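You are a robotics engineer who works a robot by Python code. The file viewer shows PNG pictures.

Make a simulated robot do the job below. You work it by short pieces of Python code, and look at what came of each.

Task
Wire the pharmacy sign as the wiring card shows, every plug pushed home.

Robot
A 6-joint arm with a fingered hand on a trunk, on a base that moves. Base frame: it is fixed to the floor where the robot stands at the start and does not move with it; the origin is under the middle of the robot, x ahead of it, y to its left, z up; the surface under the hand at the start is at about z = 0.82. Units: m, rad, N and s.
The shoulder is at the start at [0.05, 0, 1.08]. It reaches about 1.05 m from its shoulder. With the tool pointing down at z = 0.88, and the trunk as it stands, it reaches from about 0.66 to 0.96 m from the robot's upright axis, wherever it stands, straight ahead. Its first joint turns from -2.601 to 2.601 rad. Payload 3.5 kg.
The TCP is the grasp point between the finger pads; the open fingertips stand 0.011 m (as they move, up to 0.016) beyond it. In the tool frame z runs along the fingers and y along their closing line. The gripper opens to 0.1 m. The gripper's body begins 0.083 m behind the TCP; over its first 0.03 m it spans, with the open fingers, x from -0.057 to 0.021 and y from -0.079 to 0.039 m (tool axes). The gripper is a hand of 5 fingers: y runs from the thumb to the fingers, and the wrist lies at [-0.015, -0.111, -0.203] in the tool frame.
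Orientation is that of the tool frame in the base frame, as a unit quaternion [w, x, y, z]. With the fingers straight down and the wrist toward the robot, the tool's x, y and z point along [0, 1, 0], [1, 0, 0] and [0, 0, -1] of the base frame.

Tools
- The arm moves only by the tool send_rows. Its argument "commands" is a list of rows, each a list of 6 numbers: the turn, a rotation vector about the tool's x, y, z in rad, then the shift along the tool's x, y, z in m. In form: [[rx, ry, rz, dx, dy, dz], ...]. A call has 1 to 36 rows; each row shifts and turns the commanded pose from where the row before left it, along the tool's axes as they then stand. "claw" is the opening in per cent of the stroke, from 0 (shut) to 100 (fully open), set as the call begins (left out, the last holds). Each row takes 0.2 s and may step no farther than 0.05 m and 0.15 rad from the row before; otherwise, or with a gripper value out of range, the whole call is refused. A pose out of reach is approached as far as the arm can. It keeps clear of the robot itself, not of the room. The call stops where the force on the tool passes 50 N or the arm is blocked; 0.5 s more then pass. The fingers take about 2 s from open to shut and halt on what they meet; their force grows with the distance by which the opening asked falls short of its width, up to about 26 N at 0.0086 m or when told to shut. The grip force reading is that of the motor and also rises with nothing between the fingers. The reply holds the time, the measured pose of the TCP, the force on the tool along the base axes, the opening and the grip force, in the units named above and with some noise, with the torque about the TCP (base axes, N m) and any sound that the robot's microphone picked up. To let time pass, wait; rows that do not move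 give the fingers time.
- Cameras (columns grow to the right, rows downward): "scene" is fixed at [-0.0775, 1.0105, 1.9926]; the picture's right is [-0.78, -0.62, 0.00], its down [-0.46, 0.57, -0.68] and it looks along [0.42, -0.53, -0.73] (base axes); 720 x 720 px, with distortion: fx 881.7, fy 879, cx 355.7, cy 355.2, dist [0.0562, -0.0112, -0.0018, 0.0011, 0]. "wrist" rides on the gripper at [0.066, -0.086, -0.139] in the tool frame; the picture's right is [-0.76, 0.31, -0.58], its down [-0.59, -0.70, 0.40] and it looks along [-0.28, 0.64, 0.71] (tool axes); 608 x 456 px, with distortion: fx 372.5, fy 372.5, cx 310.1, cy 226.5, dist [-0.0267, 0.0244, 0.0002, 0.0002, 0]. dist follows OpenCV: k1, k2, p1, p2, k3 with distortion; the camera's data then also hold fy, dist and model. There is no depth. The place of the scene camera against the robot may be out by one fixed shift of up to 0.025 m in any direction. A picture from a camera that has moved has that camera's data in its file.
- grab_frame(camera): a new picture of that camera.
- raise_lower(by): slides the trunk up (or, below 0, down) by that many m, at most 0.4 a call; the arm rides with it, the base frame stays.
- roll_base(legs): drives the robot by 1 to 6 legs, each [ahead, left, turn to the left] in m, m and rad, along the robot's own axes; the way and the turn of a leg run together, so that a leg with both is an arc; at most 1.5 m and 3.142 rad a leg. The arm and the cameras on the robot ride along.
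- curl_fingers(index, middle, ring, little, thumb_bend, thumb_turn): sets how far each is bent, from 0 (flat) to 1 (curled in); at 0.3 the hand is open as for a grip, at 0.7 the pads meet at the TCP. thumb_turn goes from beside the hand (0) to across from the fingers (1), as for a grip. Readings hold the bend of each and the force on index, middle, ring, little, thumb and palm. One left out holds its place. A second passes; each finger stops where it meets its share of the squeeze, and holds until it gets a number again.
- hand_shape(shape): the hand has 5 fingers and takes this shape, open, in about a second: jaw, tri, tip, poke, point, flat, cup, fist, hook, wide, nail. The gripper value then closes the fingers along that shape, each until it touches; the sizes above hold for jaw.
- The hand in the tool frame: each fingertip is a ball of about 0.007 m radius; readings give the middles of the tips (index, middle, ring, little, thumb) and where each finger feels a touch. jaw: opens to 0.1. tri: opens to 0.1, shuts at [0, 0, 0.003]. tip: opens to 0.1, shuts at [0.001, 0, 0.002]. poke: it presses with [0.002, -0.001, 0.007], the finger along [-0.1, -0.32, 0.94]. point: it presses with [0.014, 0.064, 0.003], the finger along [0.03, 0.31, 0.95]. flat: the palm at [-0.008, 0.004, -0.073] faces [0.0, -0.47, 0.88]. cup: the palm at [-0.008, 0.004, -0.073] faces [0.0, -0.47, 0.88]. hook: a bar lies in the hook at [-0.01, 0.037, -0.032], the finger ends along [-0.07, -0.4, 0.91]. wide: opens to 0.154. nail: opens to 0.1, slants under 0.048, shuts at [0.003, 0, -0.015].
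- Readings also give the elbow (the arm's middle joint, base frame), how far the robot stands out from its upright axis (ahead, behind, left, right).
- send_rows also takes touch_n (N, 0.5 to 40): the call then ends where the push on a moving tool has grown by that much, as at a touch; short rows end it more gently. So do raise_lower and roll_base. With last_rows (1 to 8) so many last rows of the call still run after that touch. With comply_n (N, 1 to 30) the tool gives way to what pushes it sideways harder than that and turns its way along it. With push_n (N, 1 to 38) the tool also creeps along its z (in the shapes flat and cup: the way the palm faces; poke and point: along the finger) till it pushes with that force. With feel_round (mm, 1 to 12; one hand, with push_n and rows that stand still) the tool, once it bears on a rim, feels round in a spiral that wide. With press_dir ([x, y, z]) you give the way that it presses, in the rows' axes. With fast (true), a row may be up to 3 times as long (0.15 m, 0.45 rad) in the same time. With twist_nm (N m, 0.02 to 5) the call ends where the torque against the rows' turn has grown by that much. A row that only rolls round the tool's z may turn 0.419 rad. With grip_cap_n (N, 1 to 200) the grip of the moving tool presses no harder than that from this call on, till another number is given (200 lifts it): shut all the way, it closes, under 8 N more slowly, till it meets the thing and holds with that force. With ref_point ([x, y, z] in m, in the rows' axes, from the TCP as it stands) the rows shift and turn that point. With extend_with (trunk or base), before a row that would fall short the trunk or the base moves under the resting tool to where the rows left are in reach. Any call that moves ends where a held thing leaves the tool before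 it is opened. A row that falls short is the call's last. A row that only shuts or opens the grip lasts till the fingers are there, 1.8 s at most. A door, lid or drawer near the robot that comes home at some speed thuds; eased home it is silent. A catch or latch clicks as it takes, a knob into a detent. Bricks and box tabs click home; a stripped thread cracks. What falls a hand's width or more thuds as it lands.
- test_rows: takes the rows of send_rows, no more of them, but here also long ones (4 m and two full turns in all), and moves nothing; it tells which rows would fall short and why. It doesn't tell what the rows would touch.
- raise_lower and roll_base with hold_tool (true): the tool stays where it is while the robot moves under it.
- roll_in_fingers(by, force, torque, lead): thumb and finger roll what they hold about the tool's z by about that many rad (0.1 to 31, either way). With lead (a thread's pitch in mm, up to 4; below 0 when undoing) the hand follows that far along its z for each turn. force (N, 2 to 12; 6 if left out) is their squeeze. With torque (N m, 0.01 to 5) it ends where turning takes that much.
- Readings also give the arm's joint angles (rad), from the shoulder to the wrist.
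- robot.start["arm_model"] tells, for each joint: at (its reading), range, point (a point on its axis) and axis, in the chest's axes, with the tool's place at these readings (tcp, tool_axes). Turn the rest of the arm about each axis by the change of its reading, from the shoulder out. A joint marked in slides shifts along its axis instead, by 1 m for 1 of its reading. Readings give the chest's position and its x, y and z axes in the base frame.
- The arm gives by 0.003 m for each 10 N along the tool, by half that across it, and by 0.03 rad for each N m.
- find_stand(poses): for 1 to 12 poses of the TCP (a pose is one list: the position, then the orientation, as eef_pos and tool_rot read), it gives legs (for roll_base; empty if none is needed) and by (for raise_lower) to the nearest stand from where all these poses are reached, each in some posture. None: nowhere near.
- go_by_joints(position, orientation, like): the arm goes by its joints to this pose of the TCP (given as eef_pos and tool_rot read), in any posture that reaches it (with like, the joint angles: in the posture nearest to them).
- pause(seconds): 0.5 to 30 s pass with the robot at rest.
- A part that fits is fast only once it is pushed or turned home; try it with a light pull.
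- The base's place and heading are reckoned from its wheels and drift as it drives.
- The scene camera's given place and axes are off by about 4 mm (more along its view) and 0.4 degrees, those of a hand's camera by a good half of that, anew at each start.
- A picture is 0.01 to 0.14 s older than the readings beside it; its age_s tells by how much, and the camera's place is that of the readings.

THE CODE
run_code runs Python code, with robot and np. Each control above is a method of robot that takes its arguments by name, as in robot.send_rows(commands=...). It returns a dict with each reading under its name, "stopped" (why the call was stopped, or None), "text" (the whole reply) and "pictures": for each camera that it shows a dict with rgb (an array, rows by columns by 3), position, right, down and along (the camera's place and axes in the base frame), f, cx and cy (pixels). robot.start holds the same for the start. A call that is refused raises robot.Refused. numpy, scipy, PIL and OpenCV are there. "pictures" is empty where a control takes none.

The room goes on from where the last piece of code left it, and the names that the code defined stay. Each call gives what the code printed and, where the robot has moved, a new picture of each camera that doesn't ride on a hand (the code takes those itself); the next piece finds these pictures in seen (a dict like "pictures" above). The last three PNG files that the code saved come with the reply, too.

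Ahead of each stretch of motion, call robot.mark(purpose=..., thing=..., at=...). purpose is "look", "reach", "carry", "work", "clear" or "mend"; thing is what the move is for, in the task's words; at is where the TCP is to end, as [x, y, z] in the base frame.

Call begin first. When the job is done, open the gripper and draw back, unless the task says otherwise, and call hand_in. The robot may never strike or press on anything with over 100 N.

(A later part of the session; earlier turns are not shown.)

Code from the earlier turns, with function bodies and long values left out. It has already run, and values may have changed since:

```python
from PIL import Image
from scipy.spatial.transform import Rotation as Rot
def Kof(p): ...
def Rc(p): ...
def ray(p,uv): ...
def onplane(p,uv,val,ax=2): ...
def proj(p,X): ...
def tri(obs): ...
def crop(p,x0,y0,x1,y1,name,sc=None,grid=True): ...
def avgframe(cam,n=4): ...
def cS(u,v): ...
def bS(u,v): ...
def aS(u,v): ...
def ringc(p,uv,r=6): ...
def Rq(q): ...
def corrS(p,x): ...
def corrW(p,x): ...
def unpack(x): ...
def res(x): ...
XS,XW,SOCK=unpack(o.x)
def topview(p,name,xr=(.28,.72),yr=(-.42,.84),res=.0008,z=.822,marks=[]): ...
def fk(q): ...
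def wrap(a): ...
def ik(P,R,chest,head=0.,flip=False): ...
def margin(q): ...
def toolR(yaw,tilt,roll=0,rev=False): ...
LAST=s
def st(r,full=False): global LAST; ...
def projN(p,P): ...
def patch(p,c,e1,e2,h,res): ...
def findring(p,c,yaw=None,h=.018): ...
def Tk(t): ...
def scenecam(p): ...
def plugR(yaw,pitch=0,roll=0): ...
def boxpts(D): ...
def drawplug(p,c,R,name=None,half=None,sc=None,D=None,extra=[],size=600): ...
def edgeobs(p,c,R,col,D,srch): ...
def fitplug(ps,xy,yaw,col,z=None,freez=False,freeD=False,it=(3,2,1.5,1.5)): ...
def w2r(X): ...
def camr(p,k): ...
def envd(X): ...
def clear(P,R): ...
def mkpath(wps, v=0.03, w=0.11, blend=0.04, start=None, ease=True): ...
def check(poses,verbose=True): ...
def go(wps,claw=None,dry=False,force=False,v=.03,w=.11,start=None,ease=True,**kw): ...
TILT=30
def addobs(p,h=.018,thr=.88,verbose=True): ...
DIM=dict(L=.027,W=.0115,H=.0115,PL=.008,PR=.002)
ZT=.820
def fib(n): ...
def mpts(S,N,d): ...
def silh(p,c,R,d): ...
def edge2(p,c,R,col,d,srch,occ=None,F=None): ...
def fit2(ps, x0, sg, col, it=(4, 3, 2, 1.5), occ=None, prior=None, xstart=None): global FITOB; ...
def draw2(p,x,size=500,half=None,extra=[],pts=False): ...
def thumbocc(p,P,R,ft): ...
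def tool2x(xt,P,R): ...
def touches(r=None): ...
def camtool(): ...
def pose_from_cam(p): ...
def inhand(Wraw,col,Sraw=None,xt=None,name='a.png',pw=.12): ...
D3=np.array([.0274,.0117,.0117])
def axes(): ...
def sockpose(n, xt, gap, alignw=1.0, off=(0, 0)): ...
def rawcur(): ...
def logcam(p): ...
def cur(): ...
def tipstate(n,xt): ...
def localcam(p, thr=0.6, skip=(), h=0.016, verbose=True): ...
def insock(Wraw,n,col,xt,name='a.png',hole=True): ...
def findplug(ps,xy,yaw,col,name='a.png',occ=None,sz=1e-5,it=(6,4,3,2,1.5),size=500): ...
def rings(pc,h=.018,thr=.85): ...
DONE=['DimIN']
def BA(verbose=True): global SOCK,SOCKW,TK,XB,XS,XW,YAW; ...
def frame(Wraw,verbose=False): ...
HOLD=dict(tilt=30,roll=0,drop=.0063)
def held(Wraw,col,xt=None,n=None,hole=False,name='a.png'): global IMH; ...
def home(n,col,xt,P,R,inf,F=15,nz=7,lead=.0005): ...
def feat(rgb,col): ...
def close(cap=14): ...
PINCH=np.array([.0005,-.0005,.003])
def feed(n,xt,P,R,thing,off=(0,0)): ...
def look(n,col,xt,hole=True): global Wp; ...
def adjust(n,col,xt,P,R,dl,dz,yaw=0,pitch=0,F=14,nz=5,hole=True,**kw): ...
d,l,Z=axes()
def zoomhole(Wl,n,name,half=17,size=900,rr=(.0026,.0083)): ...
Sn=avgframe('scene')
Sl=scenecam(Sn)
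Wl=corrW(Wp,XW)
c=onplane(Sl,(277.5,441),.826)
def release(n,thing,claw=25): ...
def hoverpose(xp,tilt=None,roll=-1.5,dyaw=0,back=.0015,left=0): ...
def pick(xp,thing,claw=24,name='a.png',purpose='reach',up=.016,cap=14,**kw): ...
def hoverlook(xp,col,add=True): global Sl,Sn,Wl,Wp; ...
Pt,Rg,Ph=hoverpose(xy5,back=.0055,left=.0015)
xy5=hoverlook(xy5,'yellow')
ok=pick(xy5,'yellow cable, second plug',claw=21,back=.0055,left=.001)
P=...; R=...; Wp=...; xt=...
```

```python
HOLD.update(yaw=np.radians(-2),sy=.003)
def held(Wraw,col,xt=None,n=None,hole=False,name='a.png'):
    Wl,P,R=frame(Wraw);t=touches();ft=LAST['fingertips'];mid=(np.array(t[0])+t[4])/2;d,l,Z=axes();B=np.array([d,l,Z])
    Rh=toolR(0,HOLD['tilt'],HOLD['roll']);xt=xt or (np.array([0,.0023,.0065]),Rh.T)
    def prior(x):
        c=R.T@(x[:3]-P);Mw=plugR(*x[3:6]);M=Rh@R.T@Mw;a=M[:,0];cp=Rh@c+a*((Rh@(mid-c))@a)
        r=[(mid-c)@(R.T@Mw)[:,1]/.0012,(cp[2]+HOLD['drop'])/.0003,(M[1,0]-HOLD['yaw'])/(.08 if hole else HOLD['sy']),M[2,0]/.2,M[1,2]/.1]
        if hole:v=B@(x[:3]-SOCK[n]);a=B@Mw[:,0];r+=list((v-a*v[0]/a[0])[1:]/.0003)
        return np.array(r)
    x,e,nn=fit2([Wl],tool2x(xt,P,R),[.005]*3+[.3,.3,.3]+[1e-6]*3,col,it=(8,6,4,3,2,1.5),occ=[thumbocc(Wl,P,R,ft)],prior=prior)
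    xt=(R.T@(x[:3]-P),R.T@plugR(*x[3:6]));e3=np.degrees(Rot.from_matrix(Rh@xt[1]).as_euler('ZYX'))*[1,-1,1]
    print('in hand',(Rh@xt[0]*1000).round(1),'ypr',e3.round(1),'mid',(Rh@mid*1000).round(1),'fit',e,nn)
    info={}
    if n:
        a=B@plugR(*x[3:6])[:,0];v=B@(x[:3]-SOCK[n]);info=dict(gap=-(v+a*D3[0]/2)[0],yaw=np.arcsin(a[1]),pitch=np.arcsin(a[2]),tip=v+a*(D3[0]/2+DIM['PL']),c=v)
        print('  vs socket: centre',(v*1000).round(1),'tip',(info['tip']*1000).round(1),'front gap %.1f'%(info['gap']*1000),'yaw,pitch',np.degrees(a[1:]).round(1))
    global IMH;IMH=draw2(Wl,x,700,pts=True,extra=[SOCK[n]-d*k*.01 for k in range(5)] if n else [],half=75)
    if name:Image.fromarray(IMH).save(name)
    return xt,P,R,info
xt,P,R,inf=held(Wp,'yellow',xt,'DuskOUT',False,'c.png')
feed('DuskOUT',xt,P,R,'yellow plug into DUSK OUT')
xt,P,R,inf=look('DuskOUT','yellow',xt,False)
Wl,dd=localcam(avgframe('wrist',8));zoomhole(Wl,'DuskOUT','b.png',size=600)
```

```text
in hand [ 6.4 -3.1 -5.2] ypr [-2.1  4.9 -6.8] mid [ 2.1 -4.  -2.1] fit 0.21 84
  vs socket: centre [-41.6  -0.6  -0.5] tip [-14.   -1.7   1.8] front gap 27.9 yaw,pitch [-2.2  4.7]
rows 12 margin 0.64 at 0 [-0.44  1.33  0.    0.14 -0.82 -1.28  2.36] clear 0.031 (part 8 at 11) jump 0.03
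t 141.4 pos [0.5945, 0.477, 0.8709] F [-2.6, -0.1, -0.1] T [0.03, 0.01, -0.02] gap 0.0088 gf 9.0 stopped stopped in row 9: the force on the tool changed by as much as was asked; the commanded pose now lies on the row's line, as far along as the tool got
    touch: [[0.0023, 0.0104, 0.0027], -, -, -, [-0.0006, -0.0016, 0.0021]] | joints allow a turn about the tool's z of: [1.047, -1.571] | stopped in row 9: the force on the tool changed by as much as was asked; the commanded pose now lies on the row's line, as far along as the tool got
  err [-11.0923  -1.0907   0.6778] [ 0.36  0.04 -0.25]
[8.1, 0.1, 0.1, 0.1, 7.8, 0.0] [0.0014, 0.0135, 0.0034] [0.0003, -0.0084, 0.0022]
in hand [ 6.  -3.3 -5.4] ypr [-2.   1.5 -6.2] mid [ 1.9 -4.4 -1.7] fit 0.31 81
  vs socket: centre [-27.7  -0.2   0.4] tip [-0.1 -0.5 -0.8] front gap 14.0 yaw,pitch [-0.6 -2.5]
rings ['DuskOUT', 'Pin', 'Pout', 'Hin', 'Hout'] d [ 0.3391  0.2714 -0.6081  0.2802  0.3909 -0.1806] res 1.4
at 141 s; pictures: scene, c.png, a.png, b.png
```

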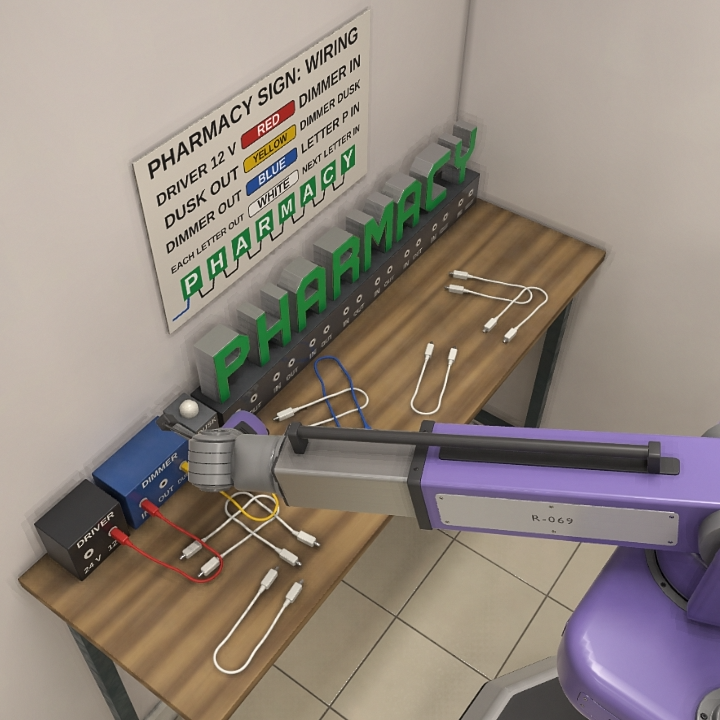

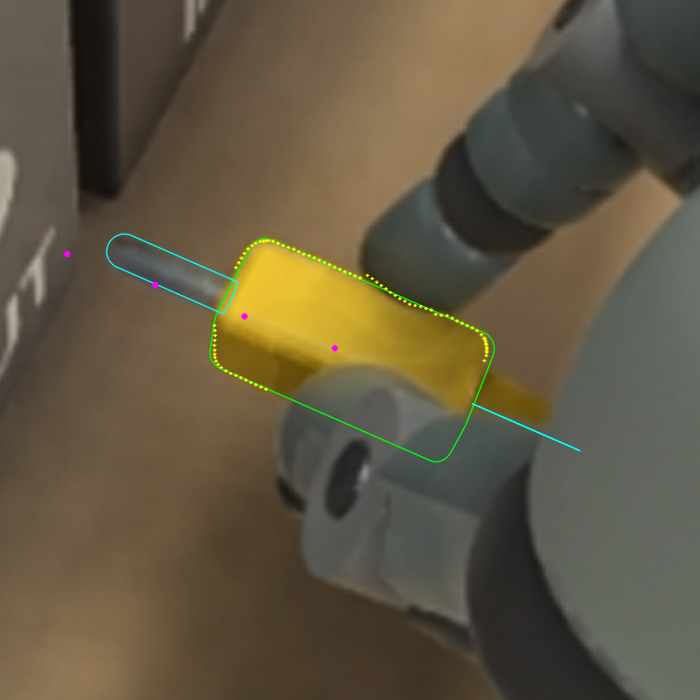

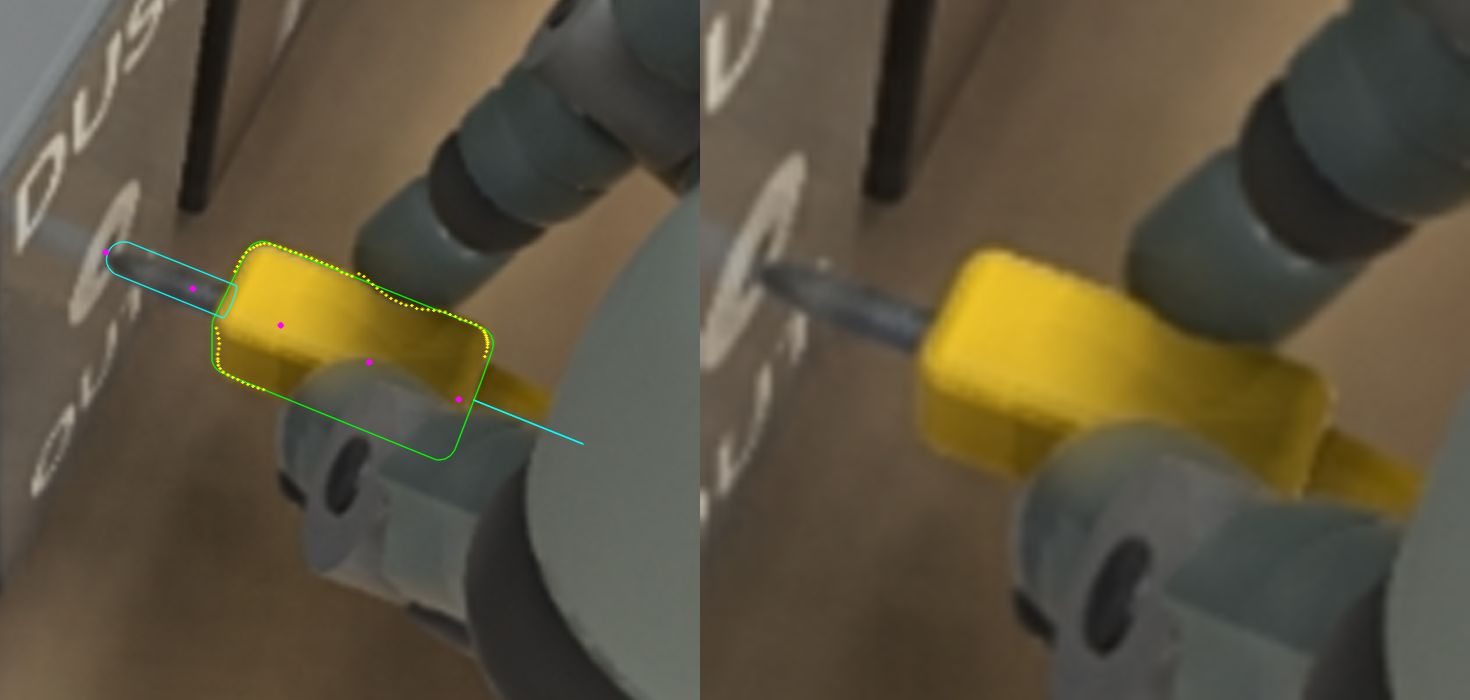

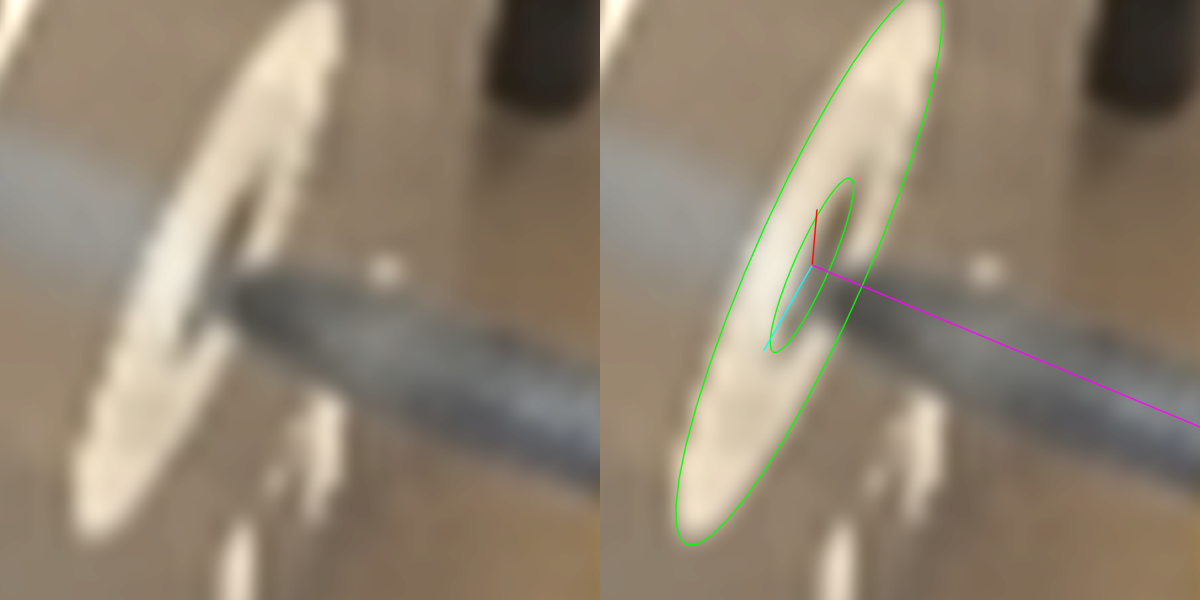

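```python
snap,xt,P,R,inf=adjust('DuskOUT','yellow',xt,P,R,0,0,yaw=2.2,pitch=6,F=2.2,nz=4,hole=False)
Wl,dd=localcam(avgframe('wrist',8));zoomhole(Wl,'DuskOUT','b.png',size=600)
```

```text
t 143.6 pos [0.5949, 0.4772, 0.8705] F [-2.5, -1.5, 0.2] T [0.0, 0.05, -0.04] gap 0.0146 gf 14.3 stopped None
    mean force: [-2.58, -0.6, 0.29] | touch: [[0.0012, 0.0109, 0.0026], -, -, -, [-0.0001, -0.0012, 0.002]] | joints allow a turn about the tool's z of: [1.047, -1.571]
[12.5, 0.1, 0.0, 0.0, 11.8, 0.0] [0.0008, 0.0153, 0.0029] [0.0012, -0.0056, 0.0027]
in hand [ 4.4 -4.1 -5.6] ypr [-2. -4. -5.] mid [ 1.6 -4.9 -1.7] fit 0.26 73
  vs socket: centre [-28.3  -0.7   0.4] tip [-0.6  0.2 -0.7] front gap 14.6 yaw,pitch [ 1.7 -2.2]
rings ['DuskOUT', 'Pin', 'Pout', 'Hin', 'Hout', 'A1in', 'A1out'] d [ 0.5147 -0.3584 -0.0136  0.3591  0.5554  0.1066] res 0.3
at 144 s; pictures: scene, a.png, b.png
```

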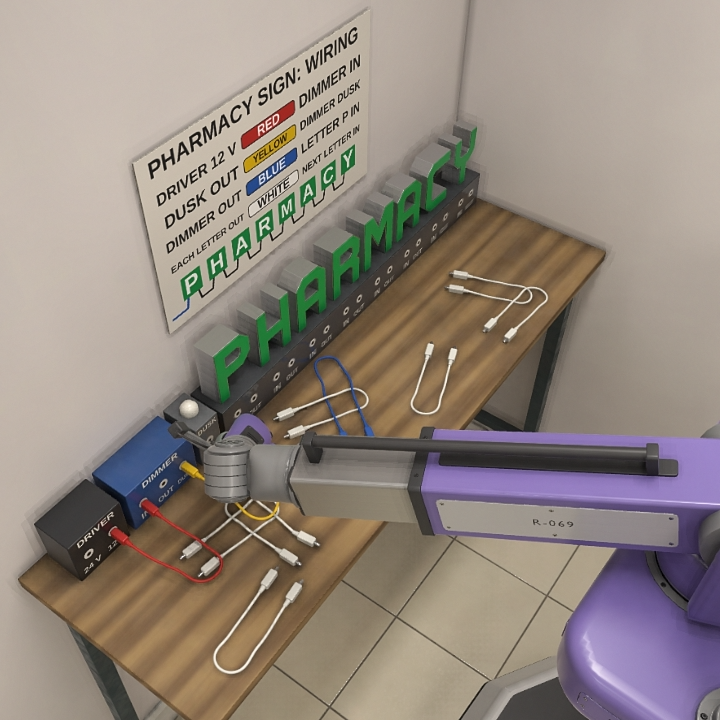

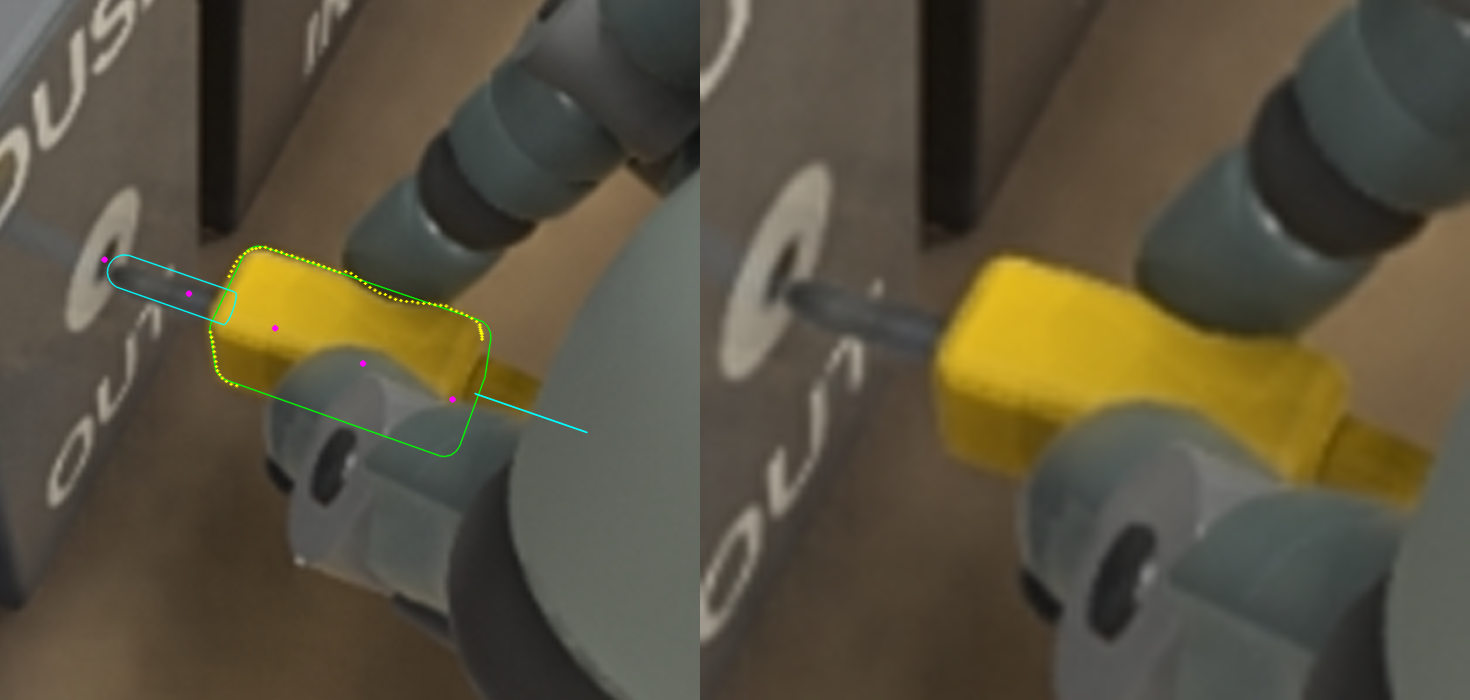

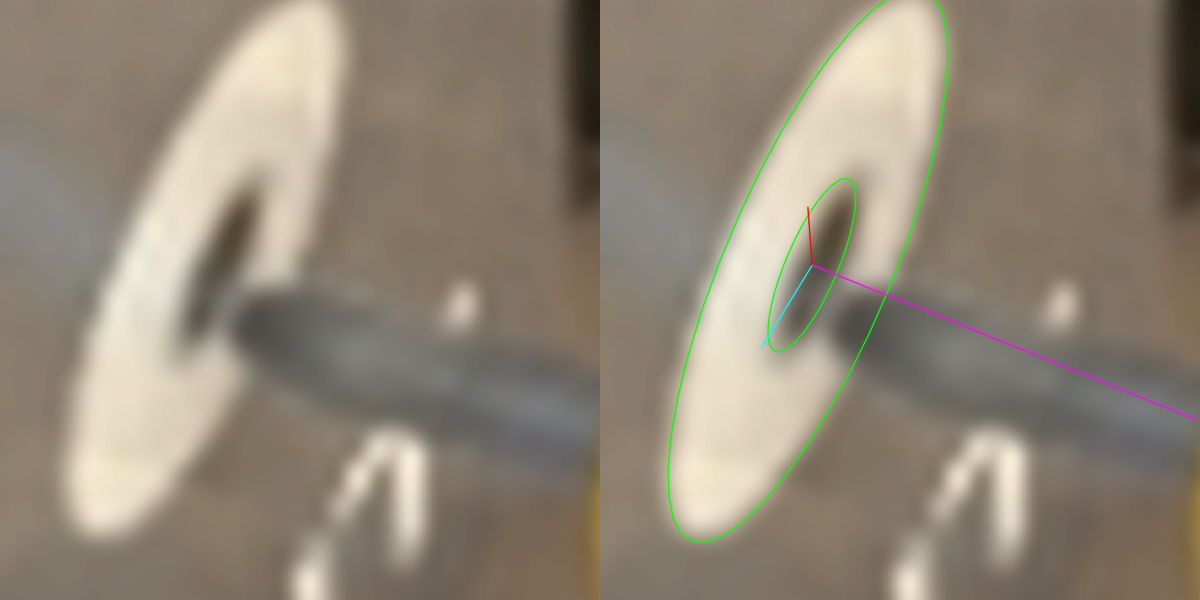

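```python
def conpose(Wraw,col,xt,n,tip):
    # plug pose with its tip known (l,z on the socket's face)
    Wl,P,R=frame(Wraw);d,l,Z=axes();B=np.array([d,l,Z]);Rh=toolR(0,HOLD['tilt'],HOLD['roll']);t=touches();mid=(np.array(t[0])+t[4])/2
    def prior(x):
        c=R.T@(x[:3]-P);Mw=plugR(*x[3:6]);M=Rh@R.T@Mw;a=M[:,0];cp=Rh@c+a*((Rh@(mid-c))@a)
        tp=B@(x[:3]+Mw[:,0]*(D3[0]/2+DIM['PL'])-SOCK[n])
        return np.r_[(mid-c)@(R.T@Mw)[:,1]/.0012,(cp[2]+HOLD['drop'])/.0004,M[1,2]/.1,(tp[1:]-tip)/.0002]
    x,e,nn=fit2([Wl],tool2x(xt,P,R),[.005]*3+[.3,.3,.3]+[1e-6]*3,col,it=(8,6,4,3,2,1.5),occ=[thumbocc(Wl,P,R,LAST['fingertips'])],prior=prior)
    xt=(R.T@(x[:3]-P),R.T@plugR(*x[3:6]));e3=np.degrees(Rot.from_matrix(Rh@xt[1]).as_euler('ZYX'))*[1,-1,1]
    print('contact: in hand',(Rh@xt[0]*1000).round(1),'ypr',e3.round(1),e,'world yaw,pitch',np.degrees((B@plugR(*x[3:6])[:,0])[1:]).round(1),'tip',(B@(x[:3]+plugR(*x[3:6])[:,0]*(D3[0]/2+DIM['PL'])-SOCK[n])*1000).round(1))
    return xt,e3
xtc,e3=conpose(Wp,'yellow',xt,'DuskOUT',np.array([-.00065,-.00385]))
robot.mark(purpose='mend',thing='yellow plug stuck on the rim of DUSK OUT',at=(P-d*.003).tolist())
st(robot.send_rows(commands=[[0,0,0,*(R.T@d*-.002)]]*2));print(LAST['finger forces'],LAST['fingertips'][0],LAST['fingertips'][4])
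HOLD.update(yaw=np.radians(e3[0]),sy=.003)
xt,P,R,inf=look('DuskOUT','yellow',xtc,False)
HOLD.update(sy=.06);_=held(Wp,'yellow',xtc,'DuskOUT',False,'b.png')
```

```text
contact: in hand [ 4.8 -4.2 -5.9] ypr [-4.6 -9.5 -4.1] 0.33 world yaw,pitch [-0.8 -7.7] tip [-0.4 -1.1 -3.7]
t 144.4 pos [0.5916, 0.4772, 0.8701] F [-0.1, -0.5, 0.1] T [0.03, -0.01, 0.01] gap 0.0091 gf 5.6 stopped None
    touch: [[0.0015, 0.0098, 0.0036], -, -, -, [-0.0003, -0.0022, 0.0019]] | joints allow a turn about the tool's z of: [1.047, -1.571]
[5.3, 0.0, 0.0, 0.1, 5.5, 0.0] [0.0008, 0.0153, 0.0029] [0.0009, -0.0083, 0.0016]
in hand [ 5.8 -3.5 -6. ] ypr [-4.7 -5.1 -4.8] mid [ 1.9 -3.8 -2.1] fit 0.23 81
  vs socket: centre [-30.1  -0.2  -0.7] tip [-2.4 -0.6 -2.4] front gap 16.4 yaw,pitch [-0.9 -3.4]
in hand [ 5.9 -3.5 -6.1] ypr [-7.6 -9.  -1.6] mid [ 1.9 -3.8 -2.1] fit 0.14 78
  vs socket: centre [-30.   -0.2  -0.8] tip [-2.6 -1.9 -4.3] front gap 16.4 yaw,pitch [-3.7 -7.2]
at 144 s; pictures: scene, a.png, b.png
```

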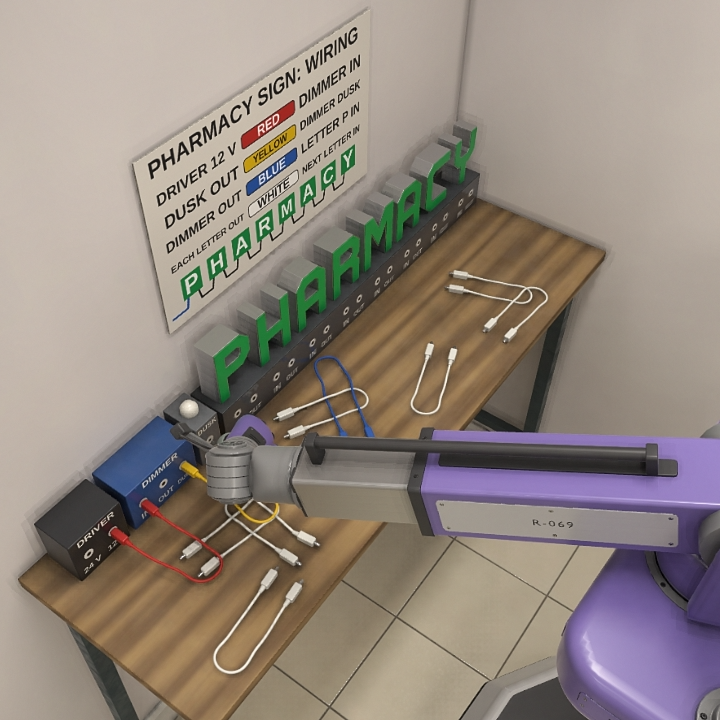

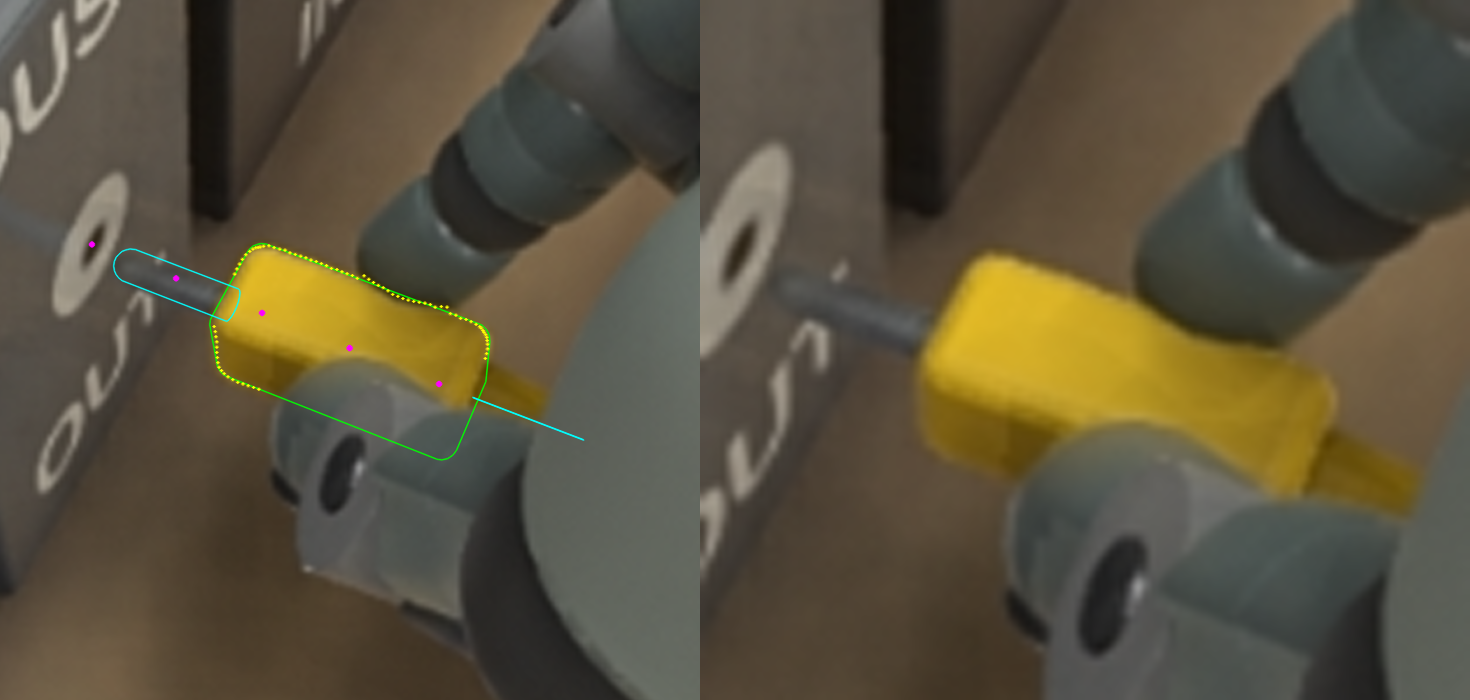

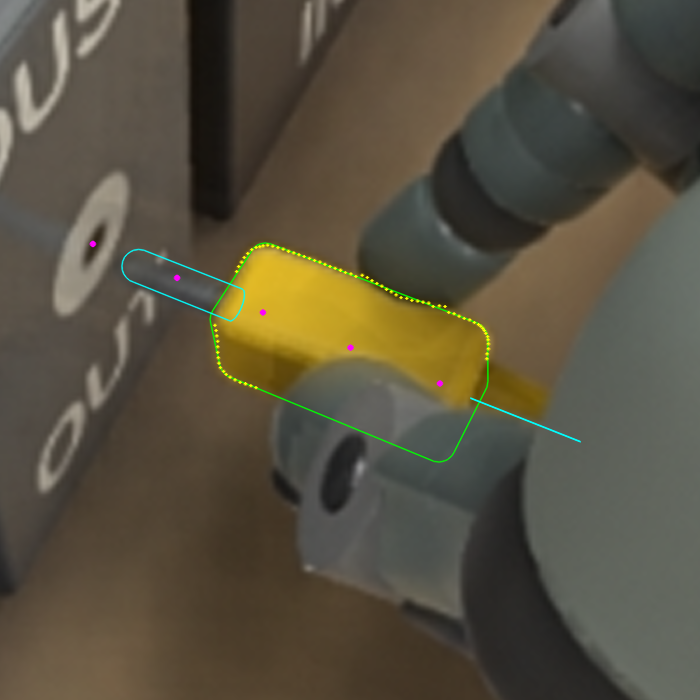

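```python
HOLD.update(yaw=np.radians(-2),sy=.05)
xt,P,R,inf=held(Wp,'yellow',xtc,'DuskOUT',False,None)
def sockpose2(n,xt,R,gap,w=1.,off=(0,0)):
    d,l,Z=axes();a=R@xt[1][:,0];R=Rot.from_rotvec(np.cross(a,d)*w).as_matrix()@R
    tip=xt[0]+xt[1][:,0]*(D3[0]/2+DIM['PL']);return SOCK[n]-d*gap+l*off[0]+Z*off[1]-R@tip,R
Pa,Ra=sockpose2('DuskOUT',xt,R,.004,.8)
go([(Pa,Ra)],v=.003,w=.05,ease=False,start=(P,R),grip_cap_n=24);print(LAST['finger forces'],LAST['fingertips'][0],LAST['fingertips'][4])
xt,P,R,inf=look('DuskOUT','yellow',xt,False)
```

```text
in hand [ 5.8 -3.5 -6. ] ypr [-7.3 -8.5 -2.2] mid [ 1.9 -3.8 -2.1] fit 0.15 78
  vs socket: centre [-30.   -0.1  -0.8] tip [-2.6 -1.8 -4.1] front gap 16.4 yaw,pitch [-3.4 -6.7]
rows 3 margin 0.55 at 2 [-0.44  1.29  0.    0.11 -0.94 -1.1   2.45] clear 0.043 (part 7 at 2) jump 0.03
t 145.5 pos [0.5885, 0.4783, 0.8721] F [-0.9, 0.0, 0.6] T [0.02, 0.02, 0.02] gap 0.0084 gf 10.7 stopped None
    touch: [[0.0014, 0.0103, 0.0031], -, -, -, [0.0009, -0.0021, 0.0012]] | joints allow a turn about the tool's z of: [1.047, -1.396]
  err [ 0.4883  0.6116 -0.8992] [-0.16 -0.4   0.27]
[10.3, 0.0, 0.1, 0.0, 10.4, 0.0] [0.0008, 0.0153, 0.0029] [0.0007, -0.0069, 0.0023]
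in hand [ 5.8 -3.8 -5.9] ypr [-5.6 -7.8 -1.6] mid [ 2.1 -4.1 -1.3] fit 0.18 77
  vs socket: centre [-31.6  -0.1   1. ] tip [-3.9  0.5  0.9] front gap 17.9 yaw,pitch [ 1.2 -0.2]
at 146 s; pictures: scene, a.png
```

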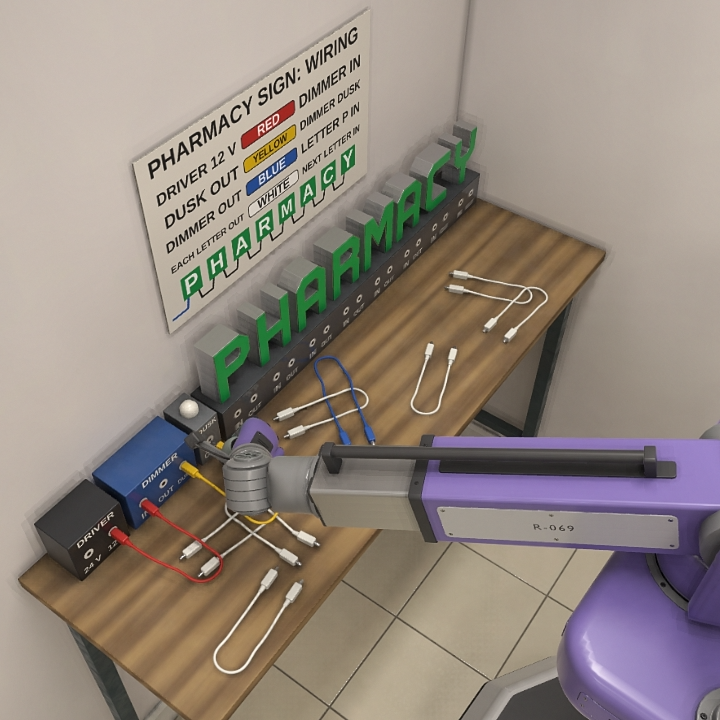

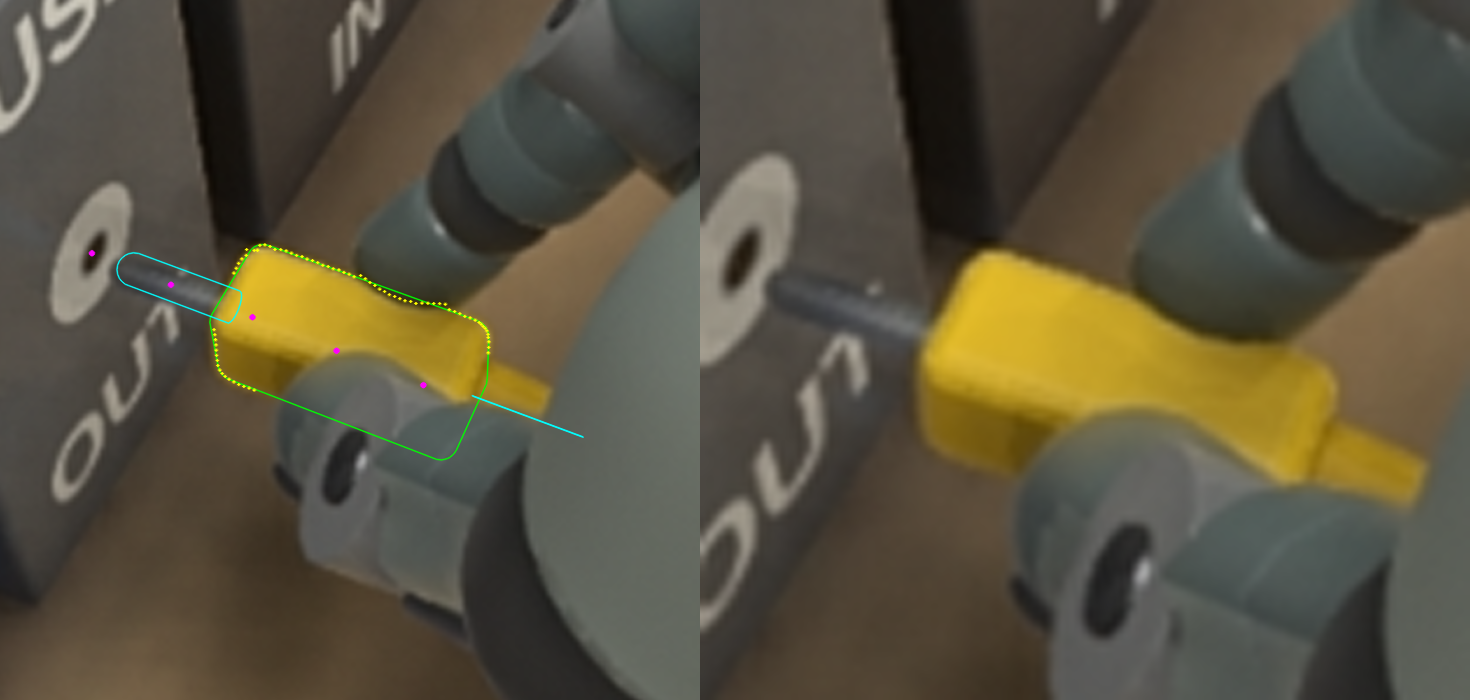

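```python
def feed2(n,xt,P,R,thing,off=(0,0),w=.8,gap=.003):
    Pa,Ra=sockpose2(n,xt,R,gap,w,off);Pb,_=sockpose2(n,xt,R,-DIM['PL']+.002,w,off)
    robot.mark(purpose='work',thing=thing,at=sockpose2(n,xt,R,-DIM['PL'],w)[0].tolist())
    go([(Pa,Ra,.003),(Pb,Ra,.002)],w=.04,ease=False,touch_n=2.5,start=(P,R));print(LAST['finger forces'],LAST['fingertips'][0],LAST['fingertips'][4])
feed2('DuskOUT',xt,P,R,'yellow plug into DUSK OUT',off=(-.0003,.0003),w=0)
xt,P,R,inf=look('DuskOUT','yellow',xt,False)
Wl,dd=localcam(avgframe('wrist',8));zoomhole(Wl,'DuskOUT','b.png',size=600)
```

```text
rows 8 margin 0.55 at 0 [-0.44  1.29  0.    0.11 -0.94 -1.09  2.46] clear 0.038 (part 5 at 7) jump 0.00
t 147.3 pos [0.5978, 0.4761, 0.8702] F [-0.2, -0.2, -1.7] T [-0.03, 0.03, -0.03] gap 0.0142 gf 15.8 stopped stopped in row 6: the force on the tool changed by as much as was asked; the commanded pose now lies on the row's line, as far along as the tool got
    touch: [[0.0018, 0.0108, 0.0026], -, -, -, [0.0001, -0.0011, 0.0009]] | joints allow a turn about the tool's z of: [1.047, -1.396] | stopped in row 6: the force on the tool changed by as much as was asked; the commanded pose now lies on the row's line, as far along as the tool got
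  err [-7.5097 -0.591   0.2837] [ 0.18  0.09 -0.13]
[14.8, 0.0, 0.0, 0.0, 13.6, 0.0] [0.0021, 0.0146, 0.0029] [0.0007, -0.0069, 0.0023]
in hand [ 5.7 -4.5 -6.2] ypr [ -5.6 -10.1  -1.6] mid [ 1.7 -4.9 -1. ] fit 0.27 77
  vs socket: centre [-23.7  -2.1   0.7] tip [ 4.  -1.6 -0.6] front gap 10.0 yaw,pitch [ 1.1 -2.7]
rings ['DuskOUT', 'Pin', 'Pout', 'Hin', 'Hout', 'A1in', 'A1out'] d [ 0.4517  0.0123 -0.1727  1.2242  0.0896 -1.2531] res 0.3
at 147 s; pictures: scene, a.png, b.png
```

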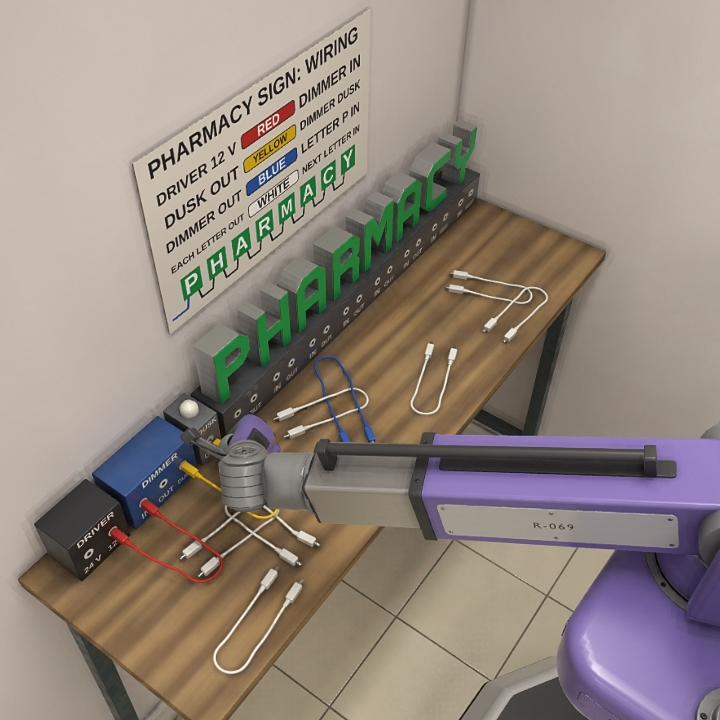

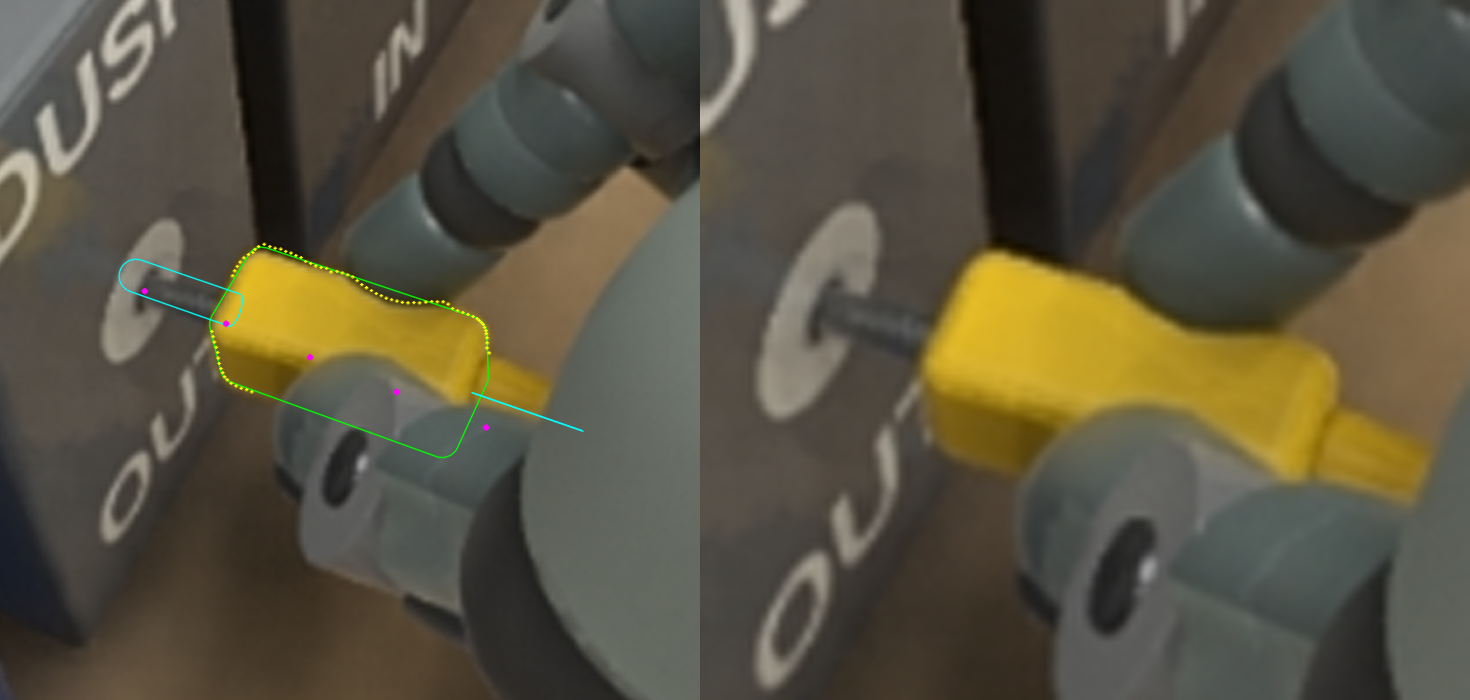

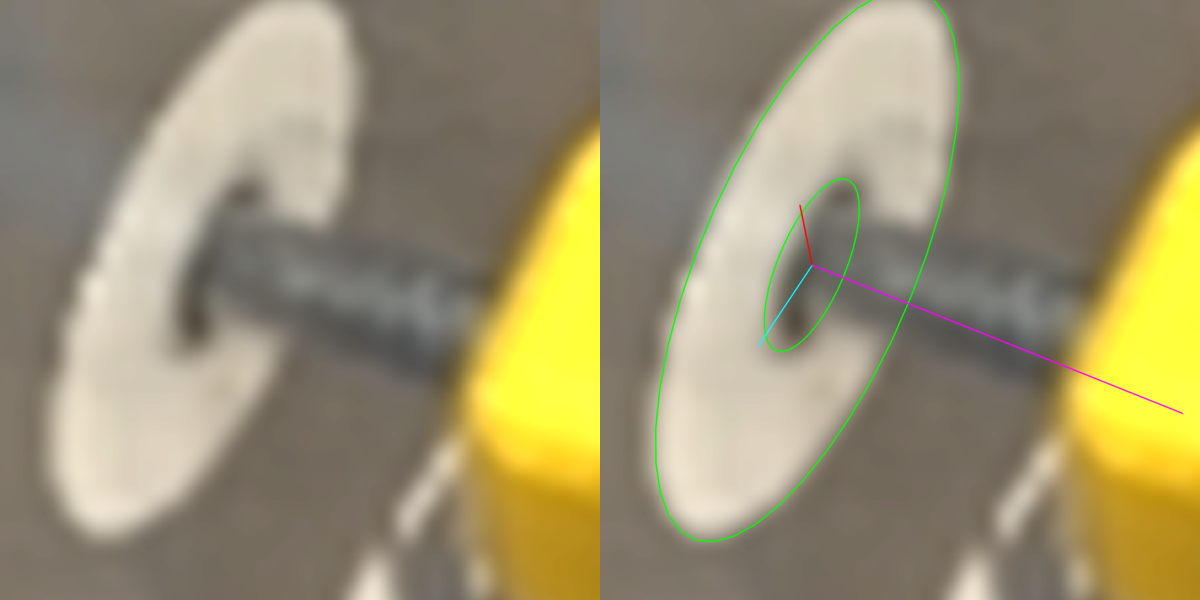

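```python
def pushhome(n,col,xt,P,R,dl,dz,adv,yaw=0,pitch=0,F=16,nz=5,cap=26):
    d,l,Z=axes();A=(Rot.from_rotvec(Z*np.radians(yaw))*Rot.from_rotvec(-l*np.radians(pitch))).as_matrix();Rn=A@R
    wps=[(P+l*dl*.8+Z*dz*.5+d*adv*.3,Rn,.0013),(P+l*dl+Z*dz+d*adv,Rn,.0016)]
    rows,poses=mkpath(wps,w=.03,start=(P,R),ease=False);assert check(poses,False)
    rows=np.r_[rows,np.zeros((nz,6))]
    r=st(robot.send_rows(commands=rows.tolist(),push_n=F,press_dir=(Rn.T@d).tolist(),grip_cap_n=cap));print(len(rows),LAST['finger forces'],LAST['fingertips'][0],LAST['fingertips'][4])
    return ('snap' in r['text'],)+look(n,col,xt,True)
snap,xt,P,R,inf=pushhome('DuskOUT','yellow',xt,P,R,.0015,-.0015,.007,yaw=-1.5,pitch=2,F=14,nz=6)
```

```text
t 150.1 pos [0.6071, 0.4783, 0.8694] F [-8.9, -0.5, 1.2] T [-0.04, 0.05, -0.13] gap 0.0089 gf 25.6 stopped None
    mean force: [-12.48, -1.43, 1.87] | touch: [[0.0015, 0.0108, 0.0032], -, -, -, [0.0003, -0.0003, 0.0026]] | joints allow a turn about the tool's z of: [1.047, -1.396]
12 [25.4, 0.1, 0.0, 0.0, 25.2, 0.0] [0.0012, 0.0145, 0.0028] [0.0004, -0.0066, 0.0019]
in hand [ 3.7 -4.4 -5.7] ypr [ -5.6 -11.3  -4.3] mid [ 2.2 -5.2 -2.1] fit 0.25 75
  vs socket: centre [-16.1  -0.5   0.7] tip [11.6 -0.7 -0.3] front gap 2.4 yaw,pitch [-0.4 -2. ]
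at 150 s; pictures: scene, a.png
```

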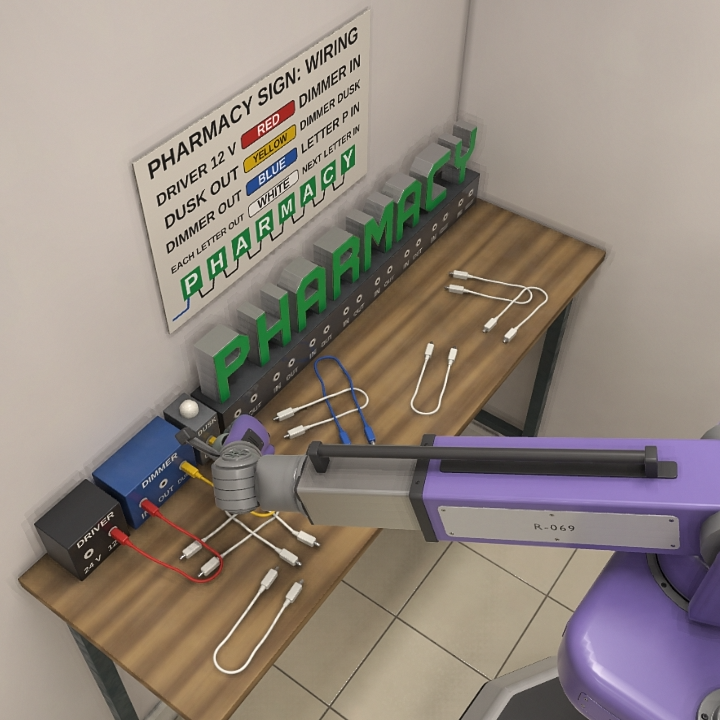

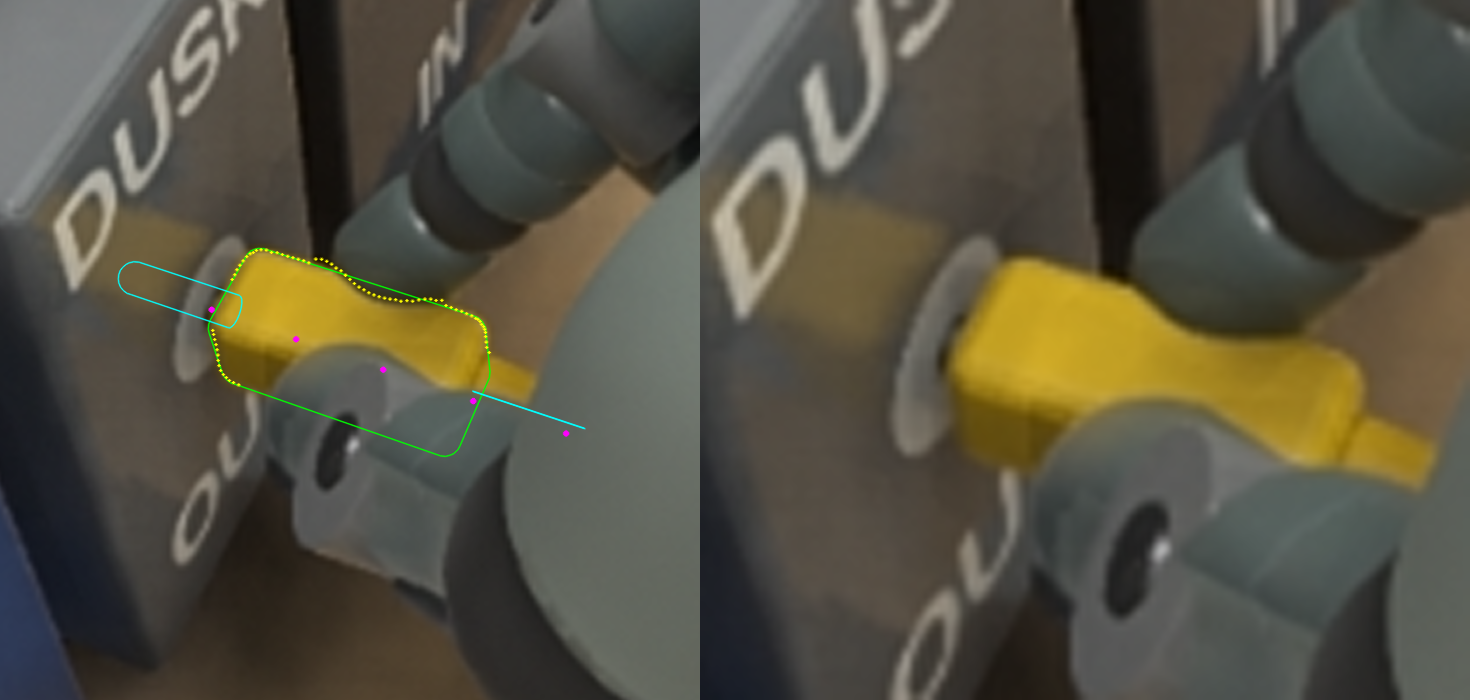

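```python
snap,xt,P,R,inf=adjust('DuskOUT','yellow',xt,P,R,0,-.0003,F=17,nz=5)
```

```text
t 151.4 pos [0.6095, 0.4788, 0.8704] F [-15.0, 0.7, 2.4] T [-0.03, 0.03, -0.14] gap 0.0088 gf 25.8 stopped None
    mean force: [-12.69, -0.79, 2.38] | touch: [[0.0003, 0.0112, 0.0029], -, -, -, [0.0, -0.0005, 0.0022]] | joints allow a turn about the tool's z of: [1.047, -1.396] | heard: snap
[25.4, 0.0, 0.0, 0.0, 26.5, 0.0] [0.0012, 0.0145, 0.0028] [0.0004, -0.0066, 0.0019]
in hand [ 3.  -4.5 -5.7] ypr [ -5.2 -11.8  -4.3] mid [ 1.4 -5.4 -2.1] fit 0.26 74
  vs socket: centre [-14.4  -0.6   0.7] tip [13.3 -0.6 -0.5] front gap 0.7 yaw,pitch [-0.1 -2.6]
at 151 s; pictures: scene, a.png
```

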